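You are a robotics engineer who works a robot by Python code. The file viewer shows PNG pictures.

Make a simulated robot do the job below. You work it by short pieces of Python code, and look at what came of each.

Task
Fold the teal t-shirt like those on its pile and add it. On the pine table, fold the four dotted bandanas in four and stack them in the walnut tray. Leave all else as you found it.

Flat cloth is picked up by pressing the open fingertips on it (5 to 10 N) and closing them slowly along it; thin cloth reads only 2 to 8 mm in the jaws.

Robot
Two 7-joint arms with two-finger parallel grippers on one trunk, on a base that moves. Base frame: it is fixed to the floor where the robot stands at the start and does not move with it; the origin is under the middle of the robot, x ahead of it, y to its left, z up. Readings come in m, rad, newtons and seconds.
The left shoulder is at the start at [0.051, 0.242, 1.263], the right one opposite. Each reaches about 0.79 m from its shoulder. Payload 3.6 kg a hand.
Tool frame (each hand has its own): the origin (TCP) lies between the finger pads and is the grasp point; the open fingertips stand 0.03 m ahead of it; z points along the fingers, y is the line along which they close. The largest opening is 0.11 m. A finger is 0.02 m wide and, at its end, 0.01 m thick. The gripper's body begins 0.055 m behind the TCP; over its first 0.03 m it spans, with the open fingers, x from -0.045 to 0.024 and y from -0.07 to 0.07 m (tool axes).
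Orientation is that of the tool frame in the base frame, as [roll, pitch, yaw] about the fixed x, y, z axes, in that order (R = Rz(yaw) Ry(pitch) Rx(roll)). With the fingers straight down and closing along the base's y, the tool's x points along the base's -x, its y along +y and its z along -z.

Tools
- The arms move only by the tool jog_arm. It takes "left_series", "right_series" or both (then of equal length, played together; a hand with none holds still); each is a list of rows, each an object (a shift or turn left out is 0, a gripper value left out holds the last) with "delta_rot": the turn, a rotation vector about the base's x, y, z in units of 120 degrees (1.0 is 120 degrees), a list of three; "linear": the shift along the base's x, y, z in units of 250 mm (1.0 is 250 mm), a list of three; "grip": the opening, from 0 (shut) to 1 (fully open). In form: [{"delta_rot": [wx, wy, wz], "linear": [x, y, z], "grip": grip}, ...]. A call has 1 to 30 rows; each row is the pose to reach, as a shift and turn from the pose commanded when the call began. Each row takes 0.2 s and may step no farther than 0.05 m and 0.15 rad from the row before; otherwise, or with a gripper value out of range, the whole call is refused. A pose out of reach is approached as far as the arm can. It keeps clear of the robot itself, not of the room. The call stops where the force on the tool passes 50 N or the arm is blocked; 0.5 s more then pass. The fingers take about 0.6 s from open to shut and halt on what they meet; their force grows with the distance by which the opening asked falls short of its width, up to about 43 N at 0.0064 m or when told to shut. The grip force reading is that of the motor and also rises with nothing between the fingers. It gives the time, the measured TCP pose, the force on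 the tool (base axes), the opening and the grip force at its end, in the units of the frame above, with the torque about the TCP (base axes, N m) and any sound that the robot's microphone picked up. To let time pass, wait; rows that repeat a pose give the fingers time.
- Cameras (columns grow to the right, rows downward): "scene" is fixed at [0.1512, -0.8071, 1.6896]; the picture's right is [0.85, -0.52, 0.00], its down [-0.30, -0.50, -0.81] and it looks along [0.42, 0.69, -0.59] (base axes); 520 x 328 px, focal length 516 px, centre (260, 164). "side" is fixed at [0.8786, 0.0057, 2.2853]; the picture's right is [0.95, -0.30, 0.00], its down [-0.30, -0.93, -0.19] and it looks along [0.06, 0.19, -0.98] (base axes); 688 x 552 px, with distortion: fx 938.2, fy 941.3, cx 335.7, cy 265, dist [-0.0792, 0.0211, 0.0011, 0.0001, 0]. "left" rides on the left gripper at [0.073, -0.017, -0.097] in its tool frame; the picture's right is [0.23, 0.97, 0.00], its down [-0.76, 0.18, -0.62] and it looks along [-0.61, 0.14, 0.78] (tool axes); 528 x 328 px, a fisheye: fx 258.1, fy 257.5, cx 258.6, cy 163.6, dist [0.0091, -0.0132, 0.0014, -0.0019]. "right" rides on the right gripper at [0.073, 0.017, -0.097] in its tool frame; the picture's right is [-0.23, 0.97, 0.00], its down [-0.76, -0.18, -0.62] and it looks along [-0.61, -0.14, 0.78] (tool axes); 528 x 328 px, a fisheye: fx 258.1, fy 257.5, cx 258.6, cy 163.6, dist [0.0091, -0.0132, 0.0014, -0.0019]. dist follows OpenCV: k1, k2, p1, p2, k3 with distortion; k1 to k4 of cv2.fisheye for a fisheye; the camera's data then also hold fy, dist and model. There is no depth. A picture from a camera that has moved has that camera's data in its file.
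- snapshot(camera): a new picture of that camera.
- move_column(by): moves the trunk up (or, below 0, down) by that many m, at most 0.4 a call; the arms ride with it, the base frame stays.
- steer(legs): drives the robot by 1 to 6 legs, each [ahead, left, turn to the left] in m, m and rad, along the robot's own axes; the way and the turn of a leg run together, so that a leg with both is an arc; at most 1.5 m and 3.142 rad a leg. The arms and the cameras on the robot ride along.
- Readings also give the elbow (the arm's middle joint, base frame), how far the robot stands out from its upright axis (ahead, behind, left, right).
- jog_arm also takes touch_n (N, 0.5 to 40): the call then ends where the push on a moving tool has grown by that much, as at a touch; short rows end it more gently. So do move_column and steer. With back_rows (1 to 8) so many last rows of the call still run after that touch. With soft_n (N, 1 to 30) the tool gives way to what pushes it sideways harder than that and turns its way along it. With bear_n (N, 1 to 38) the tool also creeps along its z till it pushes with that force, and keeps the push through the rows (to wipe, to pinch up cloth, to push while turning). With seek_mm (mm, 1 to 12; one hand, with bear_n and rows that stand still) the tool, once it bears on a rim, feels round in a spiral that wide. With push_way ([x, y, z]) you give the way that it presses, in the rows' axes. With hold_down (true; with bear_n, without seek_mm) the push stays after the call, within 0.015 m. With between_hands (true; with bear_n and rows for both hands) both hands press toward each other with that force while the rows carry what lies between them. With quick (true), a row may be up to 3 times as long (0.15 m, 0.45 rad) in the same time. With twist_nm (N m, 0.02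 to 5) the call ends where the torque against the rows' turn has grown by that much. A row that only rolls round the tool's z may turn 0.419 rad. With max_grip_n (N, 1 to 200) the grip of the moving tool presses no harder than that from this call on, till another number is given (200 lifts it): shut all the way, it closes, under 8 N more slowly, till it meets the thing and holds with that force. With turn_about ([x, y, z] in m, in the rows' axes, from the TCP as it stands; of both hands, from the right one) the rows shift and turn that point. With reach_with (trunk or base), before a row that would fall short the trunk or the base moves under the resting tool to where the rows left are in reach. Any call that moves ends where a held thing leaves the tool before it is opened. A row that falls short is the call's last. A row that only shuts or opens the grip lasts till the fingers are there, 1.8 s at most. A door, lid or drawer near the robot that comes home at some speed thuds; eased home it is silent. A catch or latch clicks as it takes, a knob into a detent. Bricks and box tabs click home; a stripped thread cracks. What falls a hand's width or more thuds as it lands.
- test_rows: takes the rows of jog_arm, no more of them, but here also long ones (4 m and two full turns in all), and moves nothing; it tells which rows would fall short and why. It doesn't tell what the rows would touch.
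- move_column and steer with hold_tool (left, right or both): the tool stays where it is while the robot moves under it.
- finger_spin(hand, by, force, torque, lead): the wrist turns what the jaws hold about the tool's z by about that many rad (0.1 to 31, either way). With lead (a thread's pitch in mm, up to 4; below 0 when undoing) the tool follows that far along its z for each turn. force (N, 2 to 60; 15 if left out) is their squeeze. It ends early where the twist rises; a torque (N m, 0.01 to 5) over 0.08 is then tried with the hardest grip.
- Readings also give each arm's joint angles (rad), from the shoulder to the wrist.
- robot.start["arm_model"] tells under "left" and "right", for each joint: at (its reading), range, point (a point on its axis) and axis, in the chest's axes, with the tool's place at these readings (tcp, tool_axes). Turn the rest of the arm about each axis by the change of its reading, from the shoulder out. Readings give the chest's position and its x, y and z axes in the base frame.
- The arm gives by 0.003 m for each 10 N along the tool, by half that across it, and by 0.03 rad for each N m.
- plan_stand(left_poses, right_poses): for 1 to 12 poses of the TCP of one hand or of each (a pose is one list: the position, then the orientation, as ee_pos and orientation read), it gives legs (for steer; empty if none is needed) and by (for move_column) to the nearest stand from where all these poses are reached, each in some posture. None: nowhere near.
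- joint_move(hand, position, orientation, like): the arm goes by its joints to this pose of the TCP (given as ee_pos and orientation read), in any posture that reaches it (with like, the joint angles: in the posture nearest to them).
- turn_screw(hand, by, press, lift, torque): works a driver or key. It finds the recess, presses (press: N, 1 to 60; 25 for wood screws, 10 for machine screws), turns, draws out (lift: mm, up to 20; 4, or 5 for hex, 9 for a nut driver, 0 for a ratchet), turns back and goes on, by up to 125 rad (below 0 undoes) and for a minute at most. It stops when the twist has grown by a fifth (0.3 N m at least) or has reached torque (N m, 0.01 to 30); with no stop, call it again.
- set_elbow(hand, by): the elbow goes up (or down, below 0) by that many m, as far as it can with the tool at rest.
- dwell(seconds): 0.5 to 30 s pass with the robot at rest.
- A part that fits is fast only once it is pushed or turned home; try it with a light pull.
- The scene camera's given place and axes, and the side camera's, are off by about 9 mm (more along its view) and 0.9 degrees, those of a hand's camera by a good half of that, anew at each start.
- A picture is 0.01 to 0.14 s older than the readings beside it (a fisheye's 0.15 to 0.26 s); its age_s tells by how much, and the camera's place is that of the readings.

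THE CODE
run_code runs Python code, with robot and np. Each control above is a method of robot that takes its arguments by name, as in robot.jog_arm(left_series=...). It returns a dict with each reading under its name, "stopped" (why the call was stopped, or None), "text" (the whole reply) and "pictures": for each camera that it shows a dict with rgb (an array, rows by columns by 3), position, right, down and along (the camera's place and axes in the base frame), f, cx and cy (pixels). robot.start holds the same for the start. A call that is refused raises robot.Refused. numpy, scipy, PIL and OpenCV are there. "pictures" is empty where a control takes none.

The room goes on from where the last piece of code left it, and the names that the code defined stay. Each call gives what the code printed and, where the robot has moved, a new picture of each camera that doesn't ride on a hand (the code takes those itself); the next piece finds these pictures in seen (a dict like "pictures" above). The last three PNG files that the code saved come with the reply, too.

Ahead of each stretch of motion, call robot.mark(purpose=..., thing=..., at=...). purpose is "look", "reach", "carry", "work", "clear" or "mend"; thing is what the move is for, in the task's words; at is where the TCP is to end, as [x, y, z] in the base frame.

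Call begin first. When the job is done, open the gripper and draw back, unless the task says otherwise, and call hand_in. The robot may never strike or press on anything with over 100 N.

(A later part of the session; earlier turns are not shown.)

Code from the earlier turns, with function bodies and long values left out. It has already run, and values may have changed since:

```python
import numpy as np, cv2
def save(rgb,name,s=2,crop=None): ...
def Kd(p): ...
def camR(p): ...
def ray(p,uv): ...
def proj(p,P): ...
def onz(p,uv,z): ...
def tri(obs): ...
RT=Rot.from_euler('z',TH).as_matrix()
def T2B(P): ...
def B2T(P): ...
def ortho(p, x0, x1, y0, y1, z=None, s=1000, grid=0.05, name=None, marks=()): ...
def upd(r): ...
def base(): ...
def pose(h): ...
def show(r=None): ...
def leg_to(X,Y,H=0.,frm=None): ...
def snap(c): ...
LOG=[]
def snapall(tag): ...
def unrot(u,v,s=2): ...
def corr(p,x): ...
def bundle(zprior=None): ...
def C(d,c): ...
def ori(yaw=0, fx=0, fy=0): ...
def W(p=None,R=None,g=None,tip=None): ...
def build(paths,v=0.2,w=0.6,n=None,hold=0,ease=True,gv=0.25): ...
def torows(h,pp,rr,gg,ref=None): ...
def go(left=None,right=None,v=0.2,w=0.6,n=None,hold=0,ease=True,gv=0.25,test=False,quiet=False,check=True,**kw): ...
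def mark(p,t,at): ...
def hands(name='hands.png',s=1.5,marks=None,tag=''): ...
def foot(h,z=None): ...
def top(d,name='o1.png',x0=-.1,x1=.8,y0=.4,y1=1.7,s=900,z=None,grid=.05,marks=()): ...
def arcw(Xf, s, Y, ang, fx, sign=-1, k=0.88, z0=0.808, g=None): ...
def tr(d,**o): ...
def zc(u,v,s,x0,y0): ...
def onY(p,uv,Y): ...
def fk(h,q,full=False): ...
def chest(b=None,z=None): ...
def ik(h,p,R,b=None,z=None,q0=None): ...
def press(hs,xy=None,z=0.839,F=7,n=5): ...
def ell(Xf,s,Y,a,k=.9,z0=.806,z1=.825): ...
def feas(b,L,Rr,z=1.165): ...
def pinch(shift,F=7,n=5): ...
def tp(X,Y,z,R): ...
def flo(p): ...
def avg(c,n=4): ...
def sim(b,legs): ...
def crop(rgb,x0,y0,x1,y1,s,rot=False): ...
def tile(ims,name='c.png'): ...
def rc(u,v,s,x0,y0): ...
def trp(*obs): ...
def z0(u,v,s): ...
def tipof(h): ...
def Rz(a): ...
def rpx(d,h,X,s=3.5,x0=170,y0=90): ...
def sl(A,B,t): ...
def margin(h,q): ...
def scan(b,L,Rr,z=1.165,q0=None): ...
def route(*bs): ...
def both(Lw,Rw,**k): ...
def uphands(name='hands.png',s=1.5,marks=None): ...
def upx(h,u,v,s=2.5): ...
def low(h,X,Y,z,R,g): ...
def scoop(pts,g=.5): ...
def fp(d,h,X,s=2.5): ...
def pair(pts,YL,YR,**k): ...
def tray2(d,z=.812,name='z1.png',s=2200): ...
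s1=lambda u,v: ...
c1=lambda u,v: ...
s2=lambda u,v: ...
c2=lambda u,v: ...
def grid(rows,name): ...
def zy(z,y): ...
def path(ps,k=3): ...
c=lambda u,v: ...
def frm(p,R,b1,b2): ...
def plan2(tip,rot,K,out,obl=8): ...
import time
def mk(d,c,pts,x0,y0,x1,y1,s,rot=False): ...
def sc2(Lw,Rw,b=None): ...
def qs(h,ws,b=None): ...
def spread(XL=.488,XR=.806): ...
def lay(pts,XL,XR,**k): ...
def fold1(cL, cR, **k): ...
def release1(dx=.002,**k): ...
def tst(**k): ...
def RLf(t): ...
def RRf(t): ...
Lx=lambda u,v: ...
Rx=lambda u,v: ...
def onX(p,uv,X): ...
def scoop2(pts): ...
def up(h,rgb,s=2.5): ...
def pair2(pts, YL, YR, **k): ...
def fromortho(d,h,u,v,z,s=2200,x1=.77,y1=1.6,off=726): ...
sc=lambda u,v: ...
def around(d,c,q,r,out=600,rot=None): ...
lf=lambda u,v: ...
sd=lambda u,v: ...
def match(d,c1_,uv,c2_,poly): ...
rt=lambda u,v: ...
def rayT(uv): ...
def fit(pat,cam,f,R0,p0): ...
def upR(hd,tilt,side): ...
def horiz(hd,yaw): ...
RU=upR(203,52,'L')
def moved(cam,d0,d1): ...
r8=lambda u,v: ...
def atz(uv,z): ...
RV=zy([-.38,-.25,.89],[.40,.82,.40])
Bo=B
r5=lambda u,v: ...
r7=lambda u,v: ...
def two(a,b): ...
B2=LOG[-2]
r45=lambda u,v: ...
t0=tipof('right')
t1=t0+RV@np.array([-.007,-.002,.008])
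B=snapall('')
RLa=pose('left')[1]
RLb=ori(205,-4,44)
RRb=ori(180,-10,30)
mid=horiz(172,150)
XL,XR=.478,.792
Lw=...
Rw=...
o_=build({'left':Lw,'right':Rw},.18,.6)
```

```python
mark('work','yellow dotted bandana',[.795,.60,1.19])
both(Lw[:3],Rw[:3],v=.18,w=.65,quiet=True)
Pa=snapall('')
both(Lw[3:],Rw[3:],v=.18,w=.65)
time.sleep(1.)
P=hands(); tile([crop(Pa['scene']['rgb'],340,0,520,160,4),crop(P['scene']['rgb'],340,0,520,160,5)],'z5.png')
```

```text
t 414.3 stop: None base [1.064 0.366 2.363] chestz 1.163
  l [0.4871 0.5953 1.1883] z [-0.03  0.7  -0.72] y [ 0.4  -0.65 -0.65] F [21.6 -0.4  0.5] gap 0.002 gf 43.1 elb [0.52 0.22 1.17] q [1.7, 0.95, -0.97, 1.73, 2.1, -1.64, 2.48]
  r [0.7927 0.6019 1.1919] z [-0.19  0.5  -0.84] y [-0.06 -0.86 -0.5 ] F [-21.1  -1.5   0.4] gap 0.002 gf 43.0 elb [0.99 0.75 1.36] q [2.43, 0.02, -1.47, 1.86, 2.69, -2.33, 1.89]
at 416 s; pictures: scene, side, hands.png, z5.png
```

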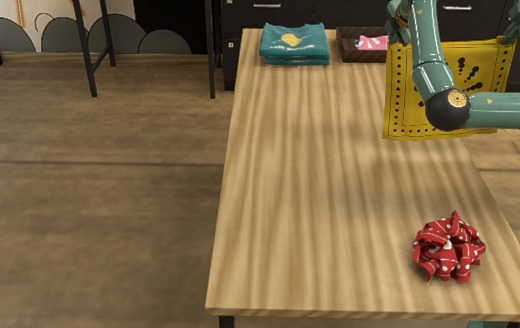

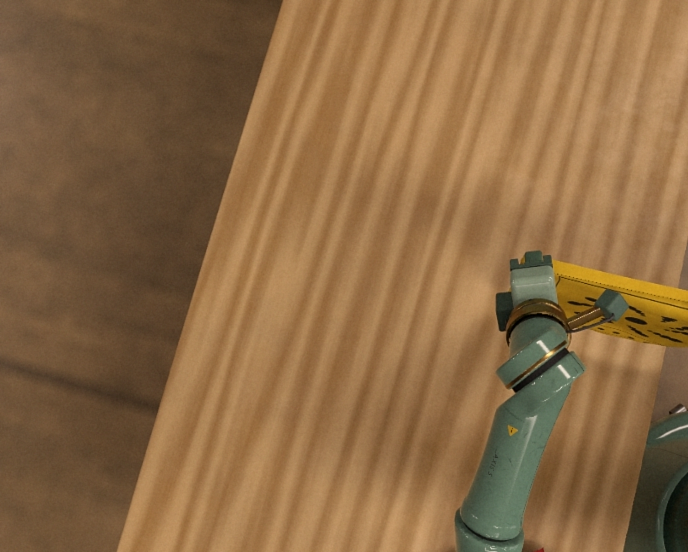

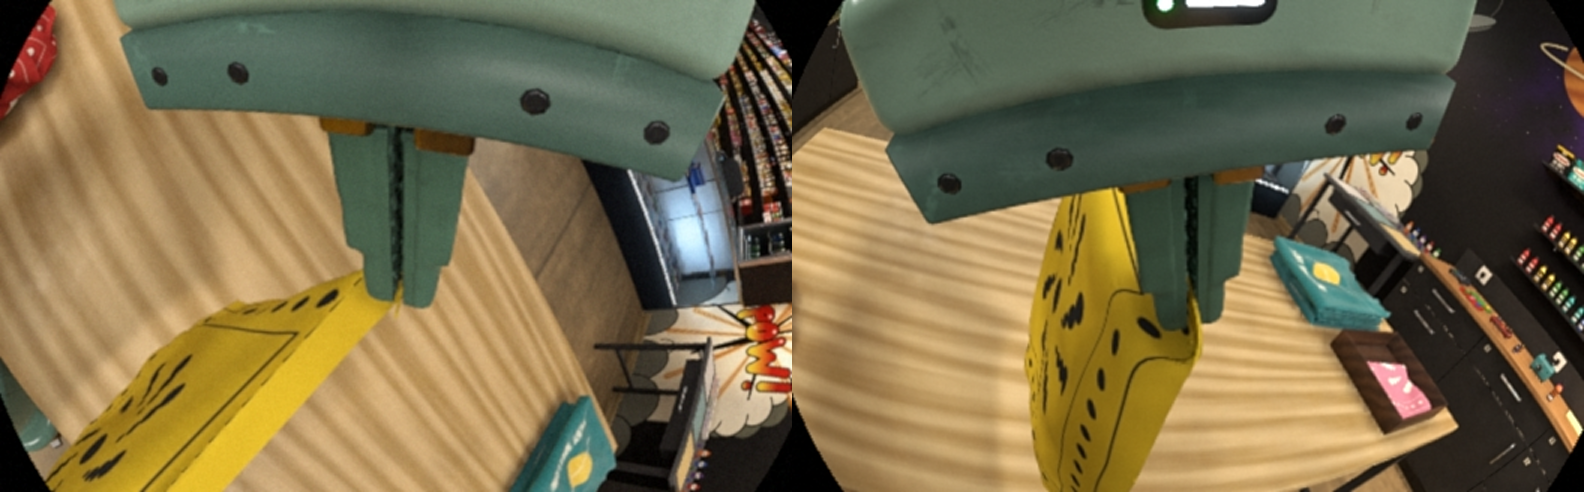

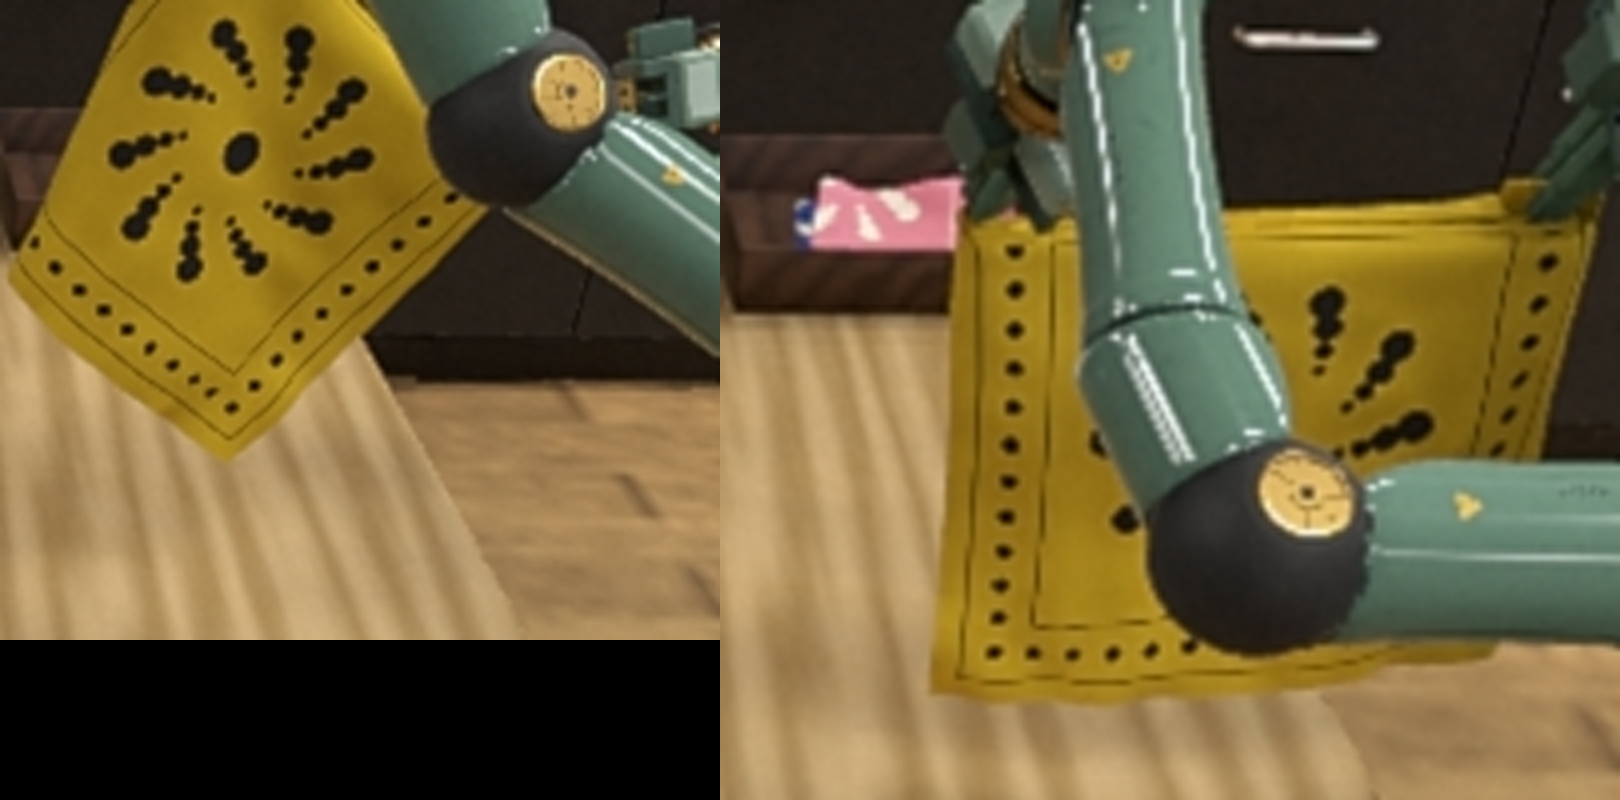

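```python
go(left=W(p=pose('left')[0]+[.010,0,0]),right=W(p=pose('right')[0]+[-.011,0,0]),n=2,ease=False)
time.sleep(1.)
P=hands(); B={c:avg(c,4) for c in('scene','side')}
tile([crop(B['scene']['rgb'],370,20,520,150,7),crop(B['side']['rgb'],500,240,688,360,4)],'z5.png'); print(tipof('left'),tipof('right'))
```

```text
t 417.7 stop: None base [1.064 0.366 2.363] chestz 1.163
  l [0.492  0.5938 1.188 ] z [-0.06  0.69 -0.72] y [ 0.4  -0.64 -0.65] F [ 7.3 -0.9  0.4] gap 0.002 gf 42.9 elb [0.52 0.22 1.17] q [1.71, 0.96, -0.97, 1.76, 2.08, -1.64, 2.52]
  r [0.7849 0.6008 1.1914] z [-0.17  0.5  -0.85] y [-0.05 -0.86 -0.5 ] F [-6.7 -1.3  0.4] gap 0.002 gf 43.3 elb [0.98 0.74 1.36] q [2.43, -0.0, -1.48, 1.82, 2.7, -2.34, 1.87]
[0.49030209 0.61456737 1.16643004] [0.7798472  0.61587987 1.16597105]
at 420 s; pictures: scene, side, hands.png, z5.png
```

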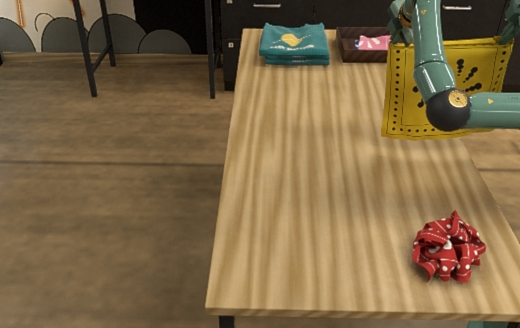

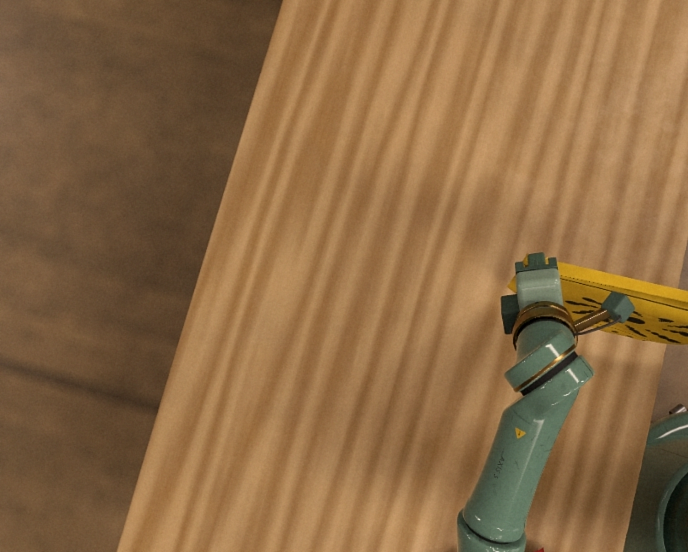

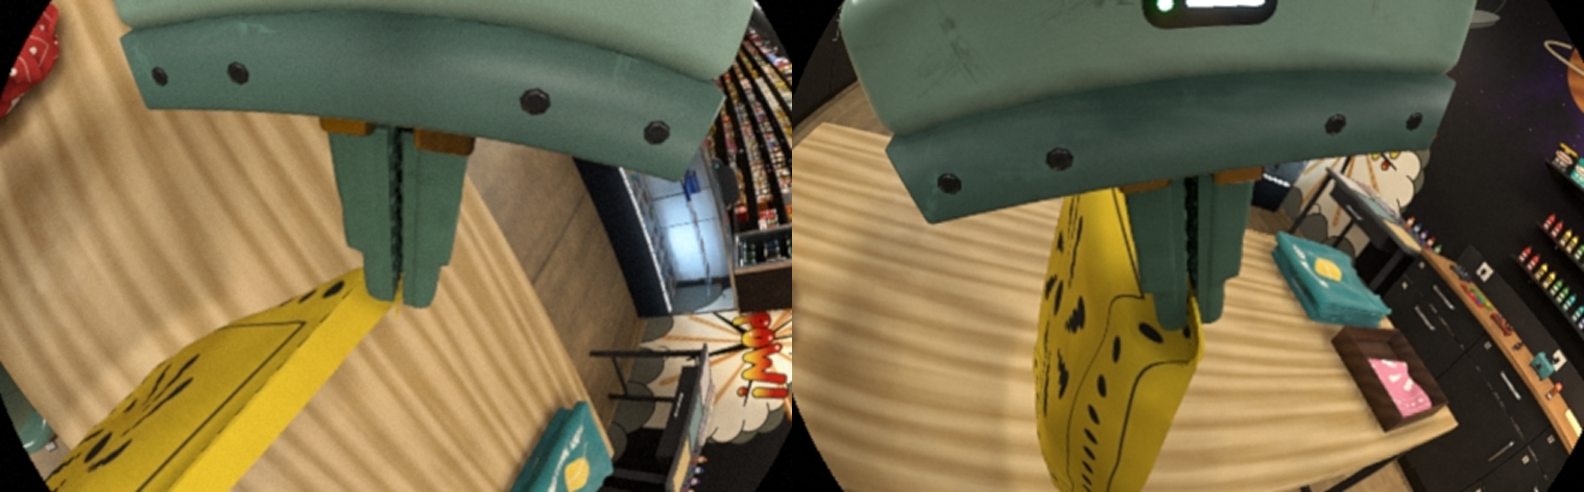

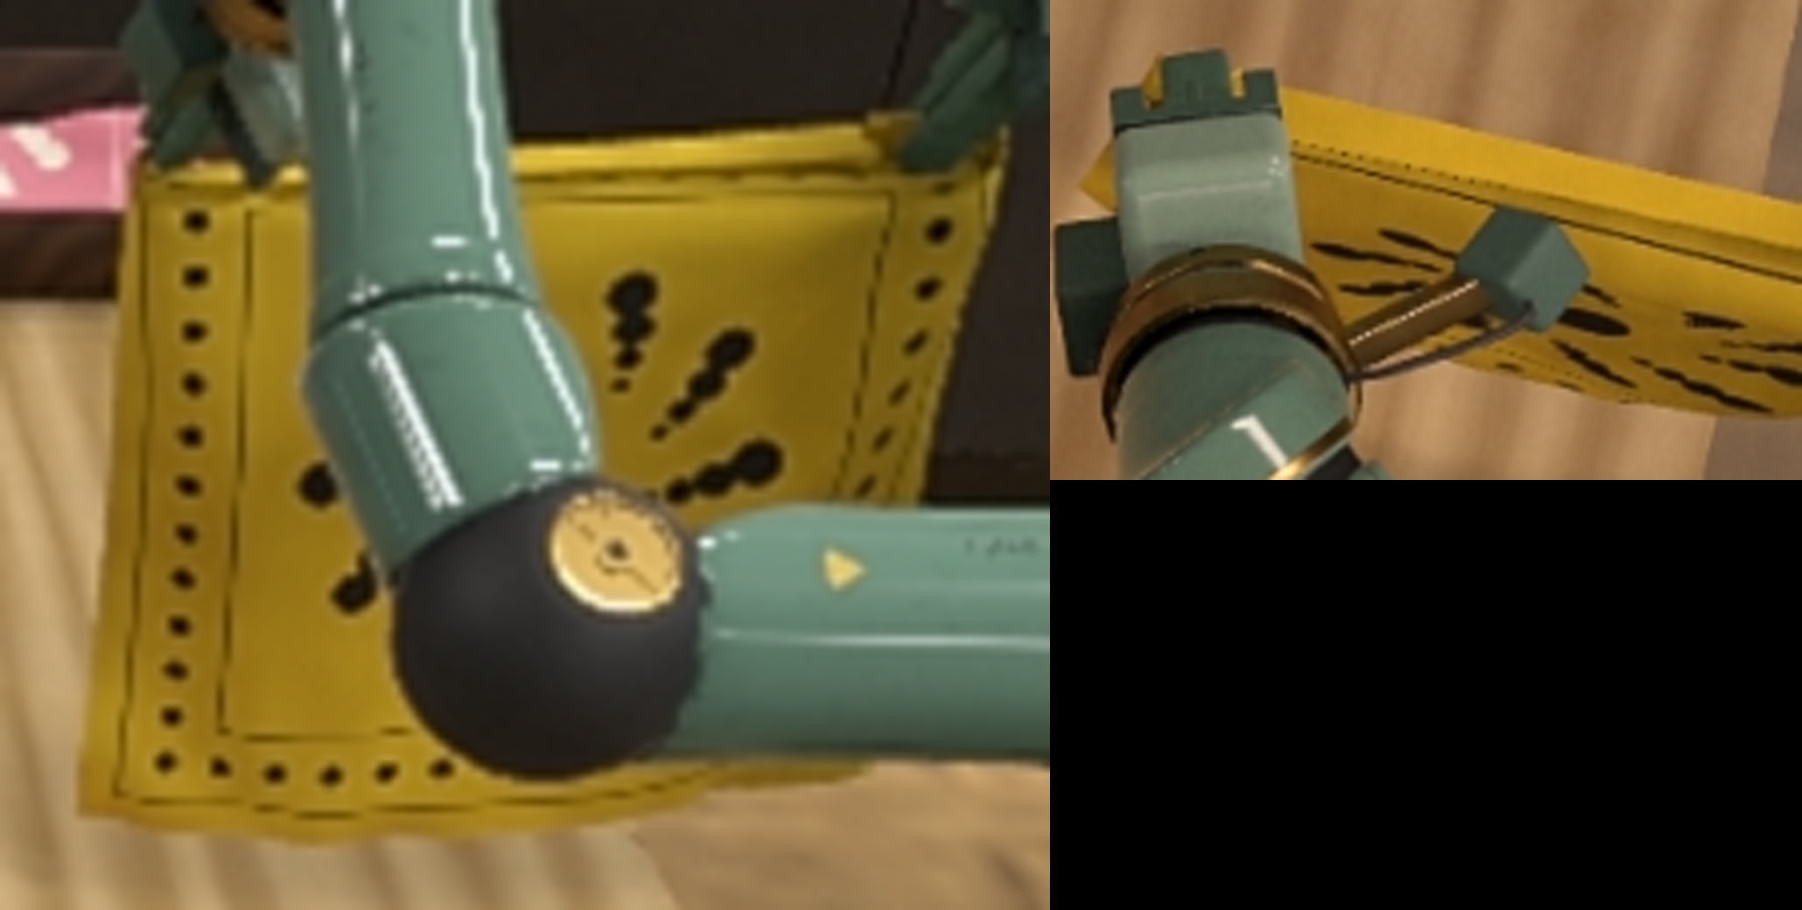

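```python
sc=lambda u,v: zc(u,v,7,370,20)
def onYT(c,uv,Y):
    v=RT.T@ray(c,uv)[0]; o=B2T(c['position']); return (o+v*(Y-o[1])/v[1]).round(3)
for n,p in[('BL',(80,812)),('BLdot',(165,762)),('TLdot',(196,221)),('TRdot',(938,230)),('BR',(872,770)),('Bmid',(400,838)),('TL',(137,165)),('TR',(1005,135))]: print(n,[onYT(C(B,'scene'),sc(*p),Y).tolist() for Y in(.60,.62)])
tr(B,scene=sc(80,812),side=zc(1080-1050,190,4,500,240))
for RRl,RRe in[(ori(180,-40,12),RRf(50)),(ori(180,-30,15),RRf(40)),(ori(180,-30,15),Rz(-25)@RRf(40))]:
    Rw=[W(tip=[.78,.635,1.085],R=RRl),W(tip=[.78,.71,.99],R=RRl),W(tip=[.78,.87,.89],R=RRl),W(tip=[.78,.79,.93],R=sl(RRl,RRe,.4)),W(tip=[.79,.66,.825],R=RRe),W(tip=[.82,.66,.86],R=RRe)]
    print(tst(right=Rw)); qs('right',Rw)
```

```text
BL [[0.496, 0.6, 0.87], [0.501, 0.62, 0.857]]
BLdot [[0.529, 0.6, 0.895], [0.534, 0.62, 0.883]]
TLdot [[0.503, 0.6, 1.14], [0.509, 0.62, 1.132]]
TRdot [[0.792, 0.6, 1.14], [0.802, 0.62, 1.132]]
BR [[0.831, 0.6, 0.896], [0.841, 0.62, 0.884]]
Bmid [[0.636, 0.6, 0.858], [0.644, 0.62, 0.846]]
TL [[0.477, 0.6, 1.163], [0.482, 0.62, 1.155]]
TR [[0.807, 0.6, 1.179], [0.817, 0.62, 1.171]]
[0.507 0.642 0.844] [array([0.1, 0. ]), array([-0.2, -0.1])]
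every row is in reach
right [ 1.81  0.34 -1.27  2.4   1.86 -2.13  1.93] 0.0 0.11
right [ 1.41  0.59 -1.28  2.41  1.39 -1.93  1.51] 0.0 0.1
right [ 1.16  0.89 -1.23  2.03  1.09 -1.2   0.74] 0.0 0.48
right [ 1.23  0.88 -1.31  2.28  0.99 -1.29  0.43] 0.0 0.23
right [ 1.09  0.71 -1.69  2.29  0.4  -1.17 -0.14] 0.0 0.23
right [ 1.12  0.8  -1.68  2.45  0.47 -1.26 -0.12] 0.0 0.06
every row is in reach
right [ 1.93  0.27 -1.32  2.26  2.07 -2.16  1.92] 0.0 0.25
right [ 1.54  0.49 -1.34  2.31  1.66 -2.1   1.62] 0.0 0.21
right [ 1.23  0.79 -1.24  1.99  1.24 -1.5   0.83] 0.0 0.53
right [ 1.31  0.78 -1.3   2.23  1.23 -1.55  0.48] 0.0 0.28
right [ 1.16  0.64 -1.64  2.27  0.75 -1.34 -0.19] 0.0 0.24
right [ 1.21  0.72 -1.62  2.43  0.83 -1.43 -0.13] 0.0 0.08
every row is in reach
right [ 1.93  0.27 -1.32  2.26  2.07 -2.16  1.92] 0.0 0.25
right [ 1.54  0.49 -1.34  2.31  1.66 -2.1   1.62] 0.0 0.21
right [ 1.23  0.79 -1.24  1.99  1.24 -1.5   0.83] 0.0 0.53
right [ 1.35  0.7  -1.34  2.22  1.28 -1.76  0.76] 0.0 0.29
right [ 1.19  0.44 -1.73  2.26  0.84 -1.88  0.54] 0.0 0.26
right [ 1.21  0.49 -1.69  2.42  0.97 -2.04  0.62] 0.0 0.09
at 420 s; pictures: scene, side
```

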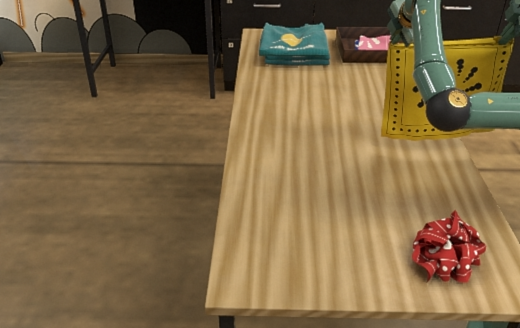

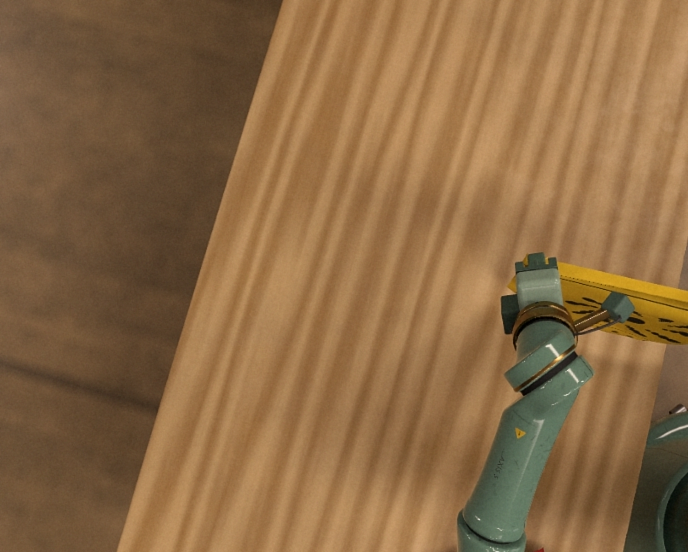

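```python
RRl=ori(180,-36,14); RR0=pose('right')[1]
Lw=[W(tip=[.489,.62,1.137],R=ori(205,-4,46)),W(tip=[.489,.647,1.09],R=ori(205,-6,46)),W(tip=[.489,.725,.998],R=ori(205,-12,44)),W(tip=[.489,.817,.933],R=ori(205,-19,41)),W(tip=[.489,.88,.898],R=ori(205,-24,38))]
Rw=[W(tip=[.769,.62,1.117],R=sl(RR0,RRl,.8)),W(tip=[.769,.645,1.07],R=RRl),W(tip=[.769,.716,.983],R=RRl),W(tip=[.769,.802,.924],R=RRl),W(tip=[.769,.862,.893],R=RRl)]
mark('work','yellow dotted bandana',[.785,.855,.917])
both(Lw,Rw,v=.14,w=.45)
P=hands(); top(P,'z5.png',.4,.86,.5,1.05,s=1800); tile([crop(P['scene']['rgb'],355,80,490,170,8)],'z6.png')
```

```text
t 424.1 stop: None base [1.064 0.366 2.363] chestz 1.1638
  l [0.4997 0.8627 0.9187] z [-0.38  0.6  -0.71] y [ 0.26 -0.66 -0.7 ] F [ 4.1 -1.6  0.3] gap 0.002 gf 42.9 elb [0.63 0.46 1.07] q [1.4, 0.07, -1.22, 0.83, 0.95, -1.04, 2.34]
  r [0.7885 0.8552 0.9146] z [-0.58  0.23 -0.79] y [-0.07 -0.97 -0.23] F [-3.1 -0.3  0.8] gap 0.002 gf 43.4 elb [1.18 0.89 1.04] q [1.16, 0.81, -1.2, 2.04, 1.14, -1.41, 0.81]
at 424 s; pictures: scene, side, hands.png, z5.png, z6.png
```

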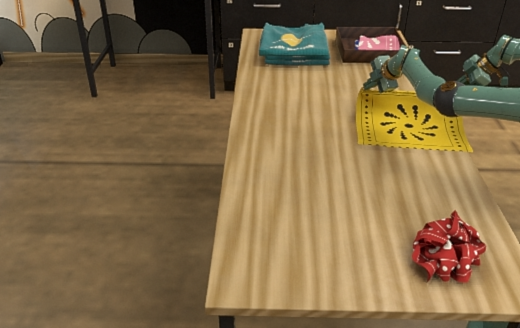

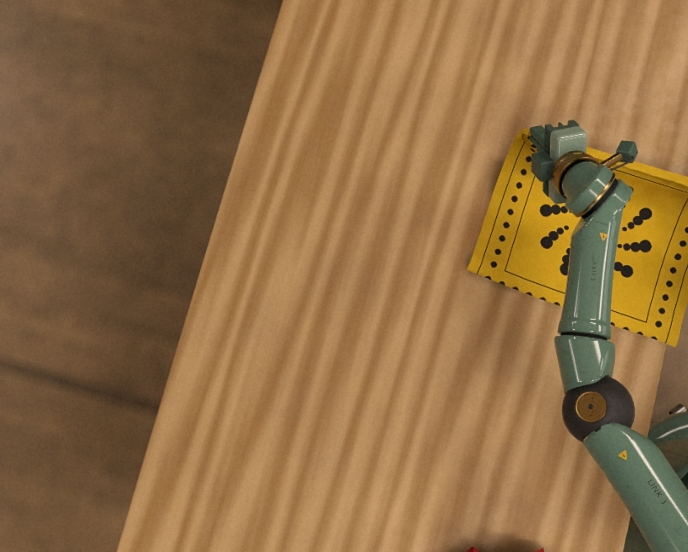

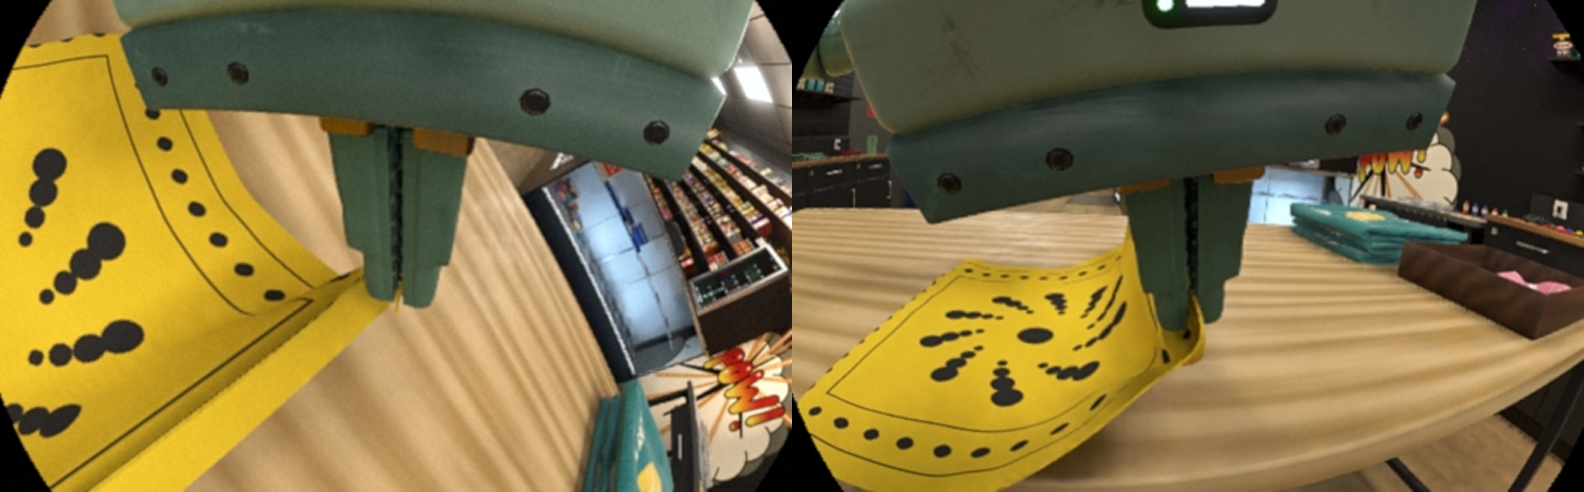

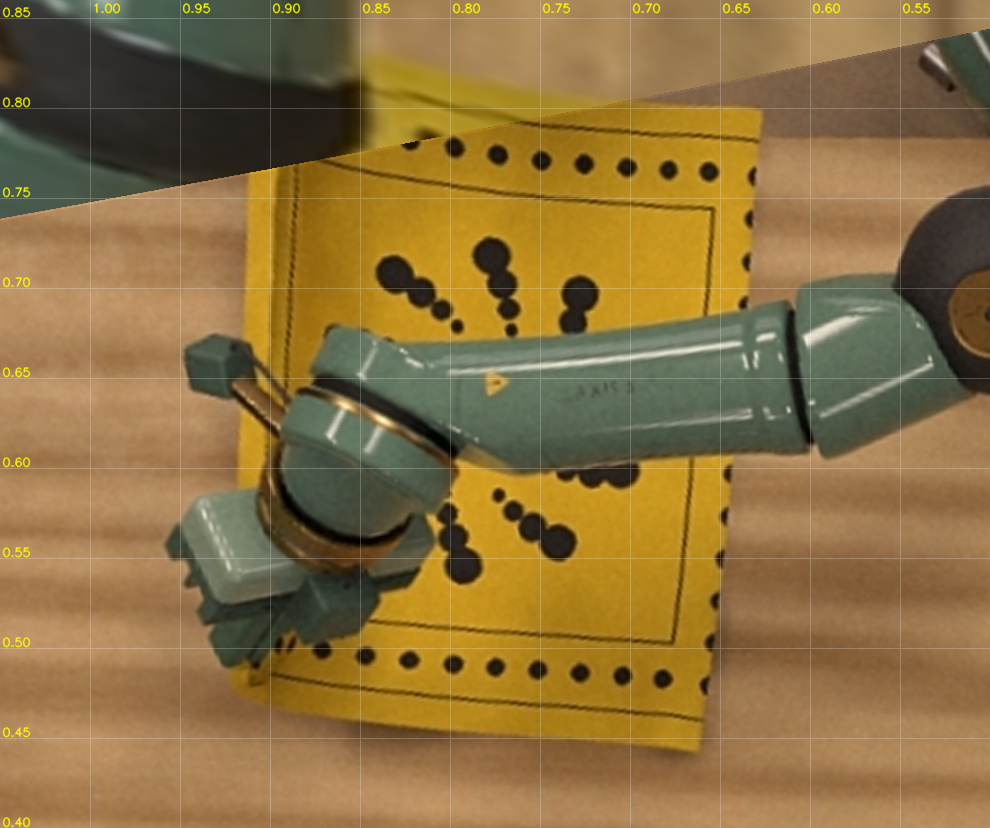

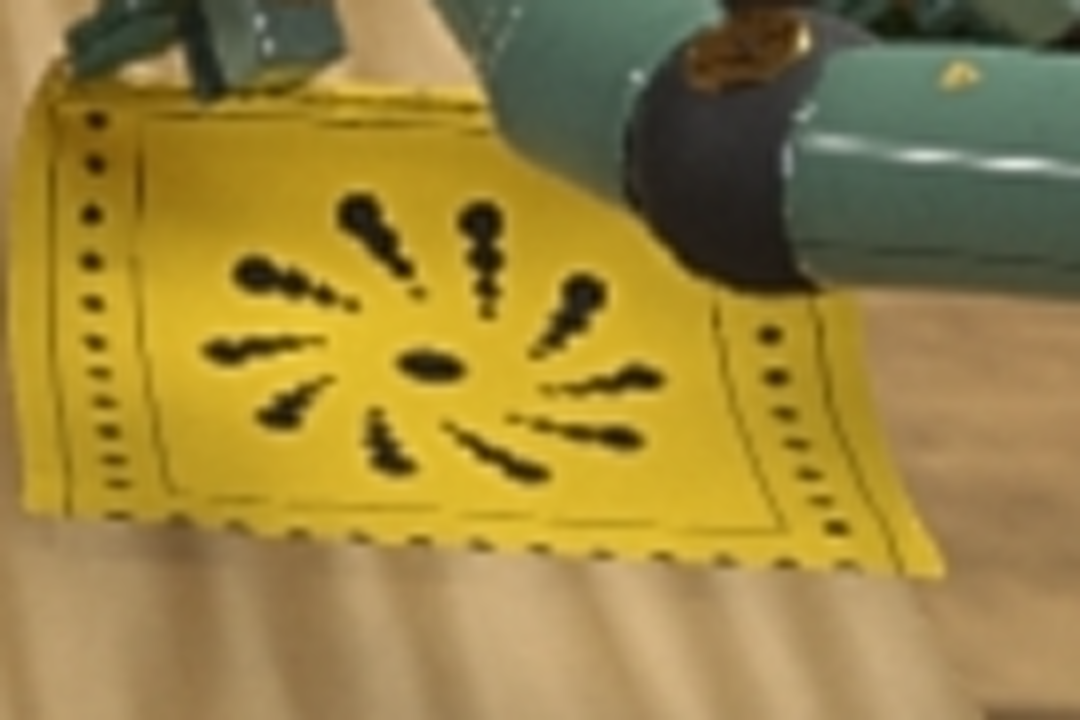

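```python
mark('mend','yellow dotted bandana',[.795,.61,1.16])
Lw=[W(tip=[.490,.79,.975],R=ori(205,-17,42)),W(tip=[.493,.68,1.09],R=ori(205,-8,45)),W(tip=[.496,.62,1.15],R=ori(205,-4,46))]
Rw=[W(tip=[.769,.78,.97],R=RRl),W(tip=[.772,.68,1.082],R=RRl),W(tip=[.774,.62,1.142],R=RRl)]
both(Lw,Rw,v=.16,w=.45)
time.sleep(2.)
B=snapall('')
tile([crop(B['scene']['rgb'],370,20,520,160,7),crop(B['side']['rgb'],480,240,688,380,4)],'z5.png'); print(tipof('left'),tipof('right'))
tile([crop(B['left']['rgb'],0,0,528,328,1.7,True),crop(B['right']['rgb'],0,0,528,328,1.7,True)],'z6.png')
```

```text
t 427.5 stop: None base [1.064 0.366 2.363] chestz 1.1628
  l [0.4966 0.5984 1.1707] z [-0.07  0.72 -0.7 ] y [ 0.4  -0.62 -0.68] F [ 0.7 -1.1  0.2] gap 0.002 gf 43.0 elb [0.52 0.22 1.15] q [1.61, 0.97, -0.92, 1.83, 2.0, -1.58, 2.52]
  r [0.7906 0.6127 1.1658] z [-0.59  0.22 -0.78] y [-0.07 -0.97 -0.21] F [-0.  -0.9  0.6] gap 0.002 gf 43.0 elb [1.01 0.84 1.27] q [2.08, 0.26, -1.24, 2.24, 2.12, -2.09, 1.92]
[0.49464793 0.61988126 1.14984336] [0.77304262 0.61919391 1.14236446]
at 430 s; pictures: scene, side, z5.png, z6.png
```

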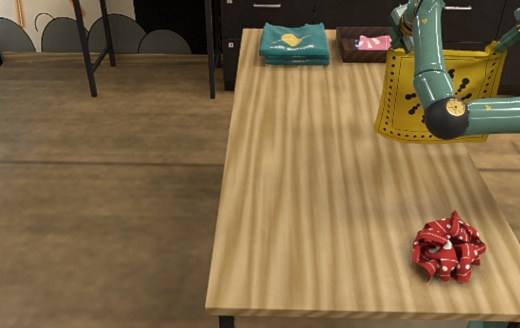

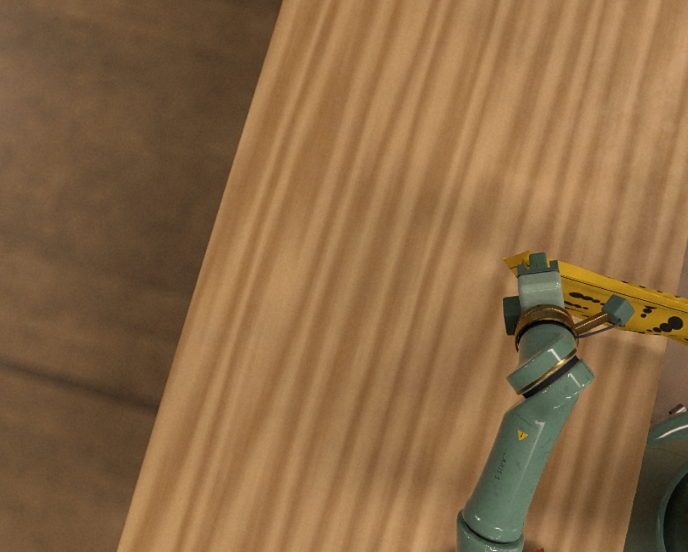

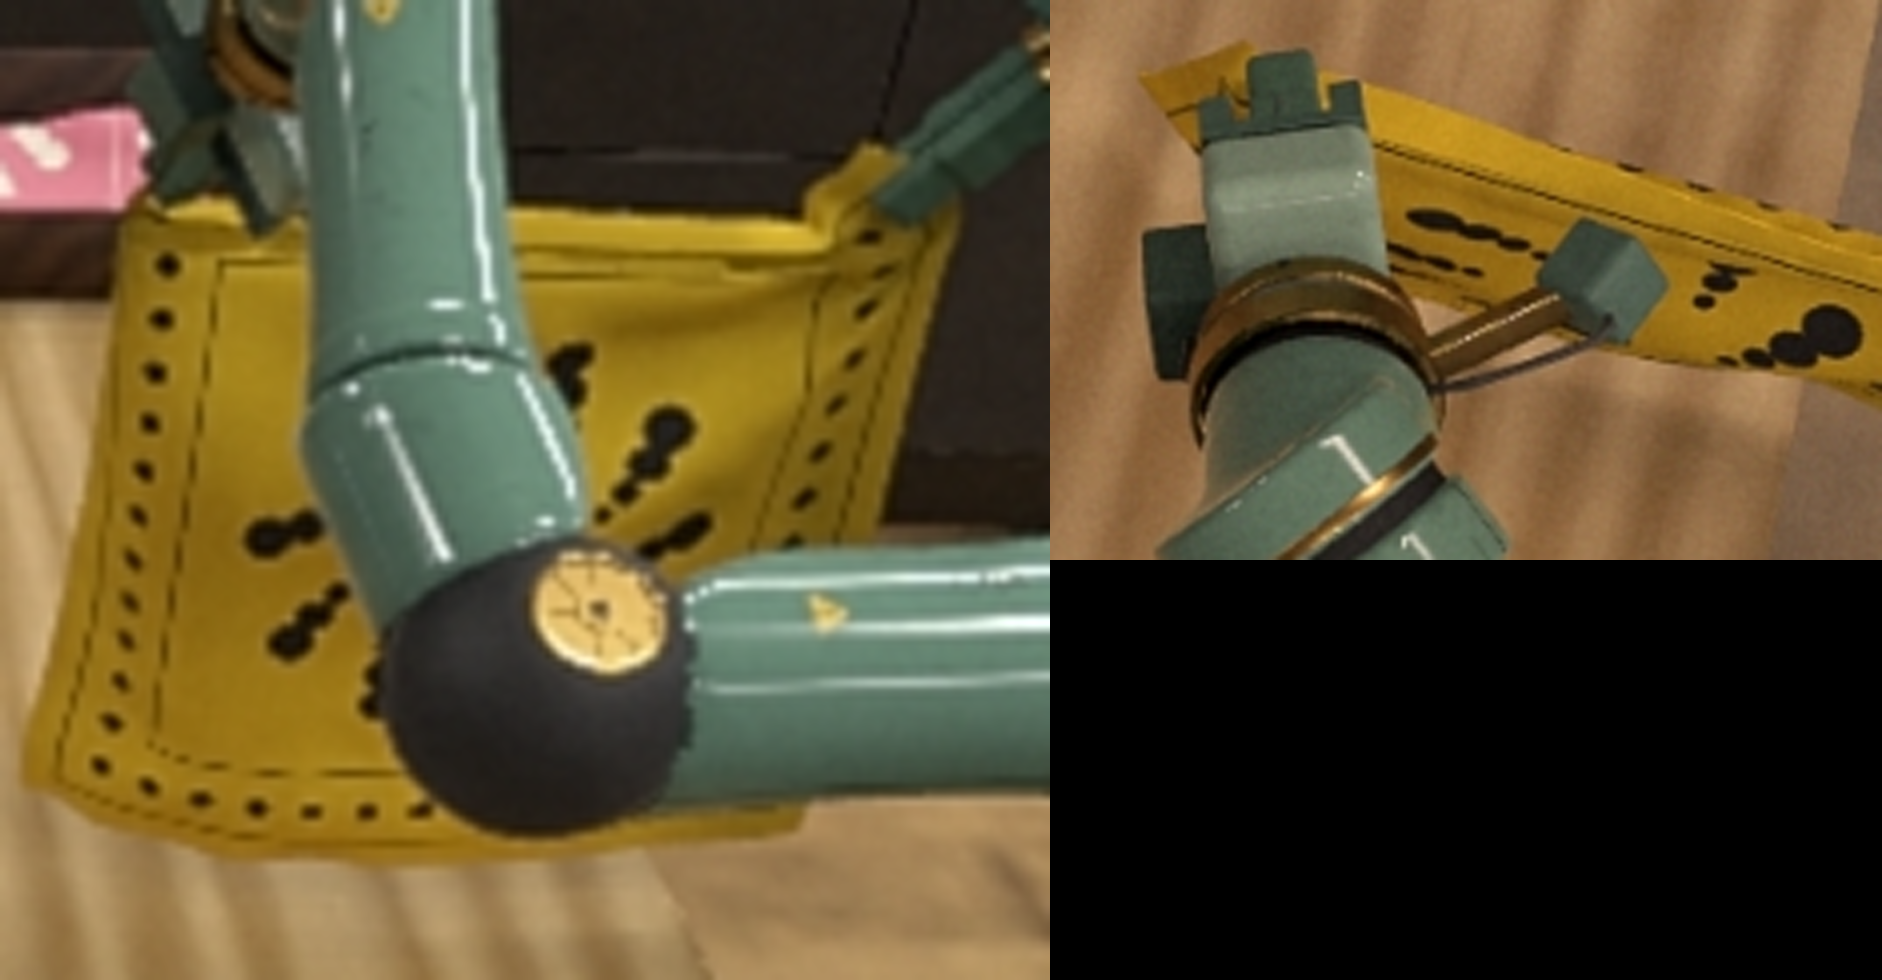

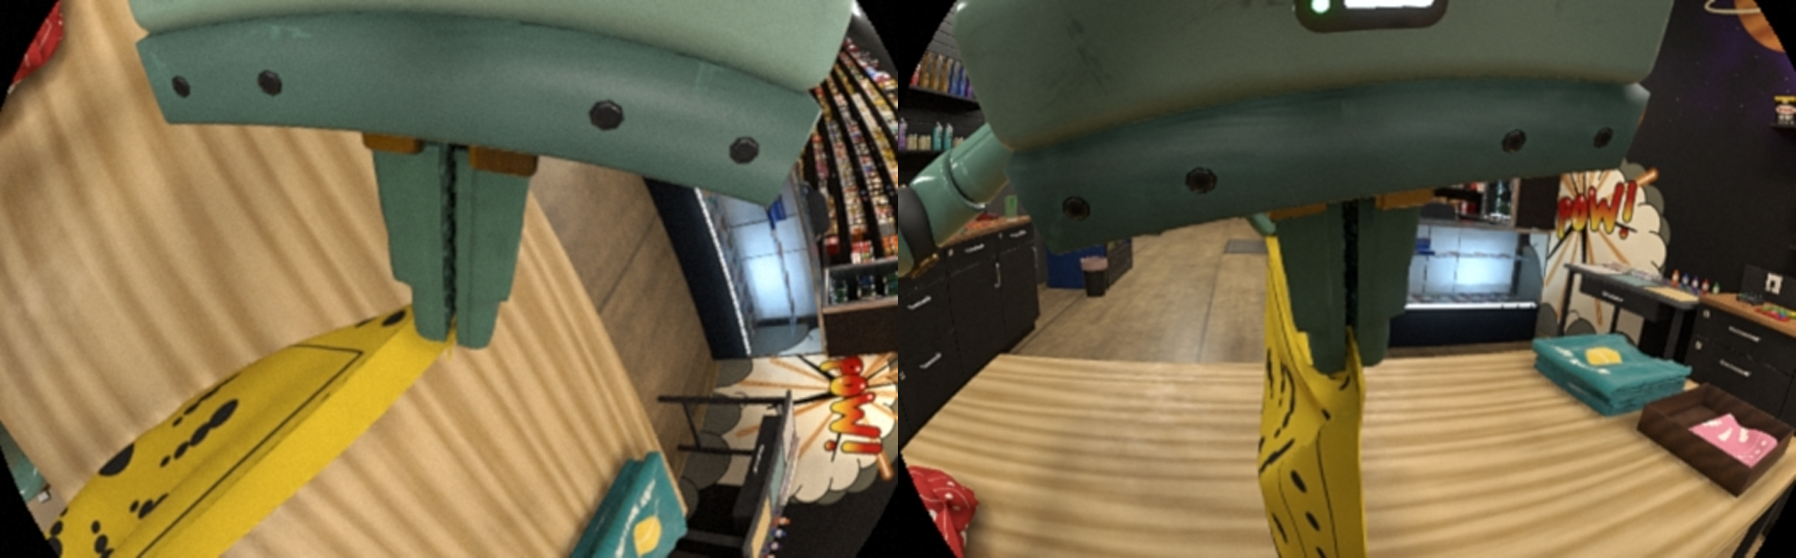

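```python
sc=lambda u,v: zc(u,v,7,370,20); sd=lambda u,v: zc(u-1050,v,4,480,240)
tr(B,scene=sc(25,778),side=sd(1143,78)); tr(B,scene=sc(27,745),side=sd(1143,78))
for n,p in[('BLdot',(100,766)),('TLdot',(167,264)),('BR',(800,830)),('Bmid',(400,866)),('dot5',(312,811))]: print(n,[onYT(C(B,'scene'),sc(*p),Y).tolist() for Y in(.62,.65,.68)])
tile([crop(avg('side',6)['rgb'],490,235,560,300,12),crop(avg('scene',6)['rgb'],368,100,420,150,16)],'z5.png')
```

```text
[0.492 0.686 0.835] [array([0.2, 0. ]), array([-0.3, -0.2])]
[0.489 0.681 0.855] [array([0.2, 0. ]), array([-0.4, -0.2])]
BLdot [[0.507, 0.62, 0.881], [0.515, 0.65, 0.863], [0.523, 0.68, 0.845]]
TLdot [[0.5, 0.62, 1.114], [0.508, 0.65, 1.101], [0.516, 0.68, 1.088]]
BR [[0.818, 0.62, 0.853], [0.833, 0.65, 0.834], [0.848, 0.68, 0.816]]
Bmid [[0.646, 0.62, 0.831], [0.658, 0.65, 0.812], [0.669, 0.68, 0.793]]
dot5 [[0.603, 0.62, 0.859], [0.613, 0.65, 0.841], [0.623, 0.68, 0.823]]
at 431 s; pictures: z5.png
```

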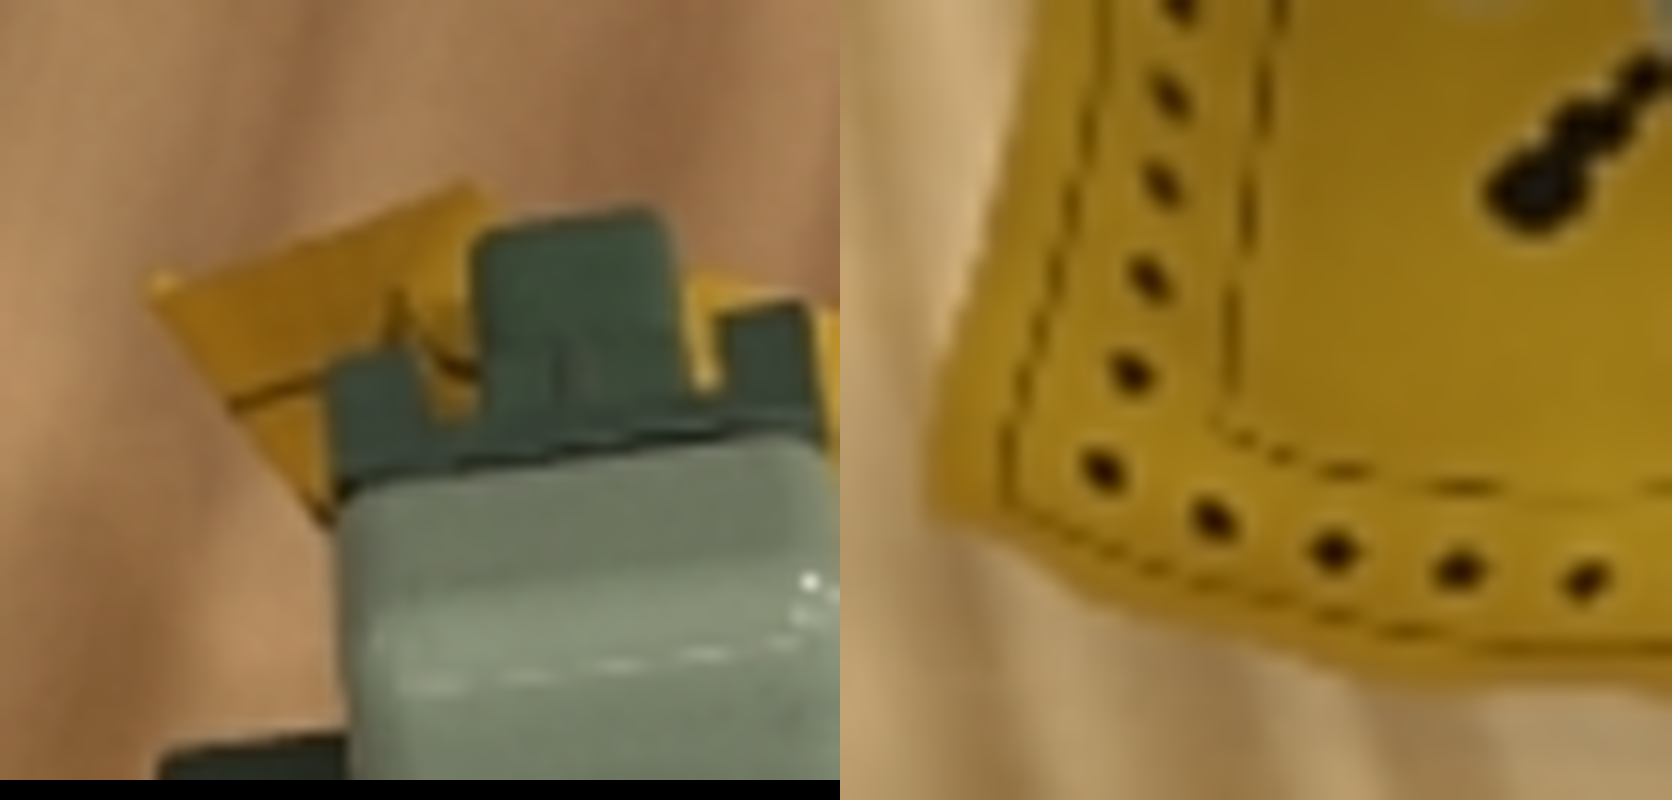

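```python
both([W(tip=[.499,.617,1.185],R=ori(205,-4,46))],[W(tip=[.780,.617,1.180],R=RRl)],v=.1)
time.sleep(2.)
B=snapall('')
tile([crop(B['scene']['rgb'],370,20,520,160,7),crop(B['side']['rgb'],480,240,688,380,4)],'z5.png')
```

```text
t 432.3 stop: None base [1.064 0.366 2.363] chestz 1.1628
  l [0.5009 0.5949 1.2057] z [-0.07  0.72 -0.69] y [ 0.4  -0.62 -0.68] F [ 0.6 -1.3  0.1] gap 0.002 gf 43.0 elb [0.52 0.22 1.17] q [1.7, 0.95, -0.92, 1.79, 2.07, -1.65, 2.56]
  r [0.7971 0.6109 1.2035] z [-0.58  0.23 -0.78] y [-0.07 -0.97 -0.23] F [-0.3 -0.9  0.2] gap 0.002 gf 43.7 elb [1.02 0.83 1.3 ] q [2.19, 0.27, -1.21, 2.18, 2.24, -2.09, 1.87]
at 433 s; pictures: scene, side, z5.png
```

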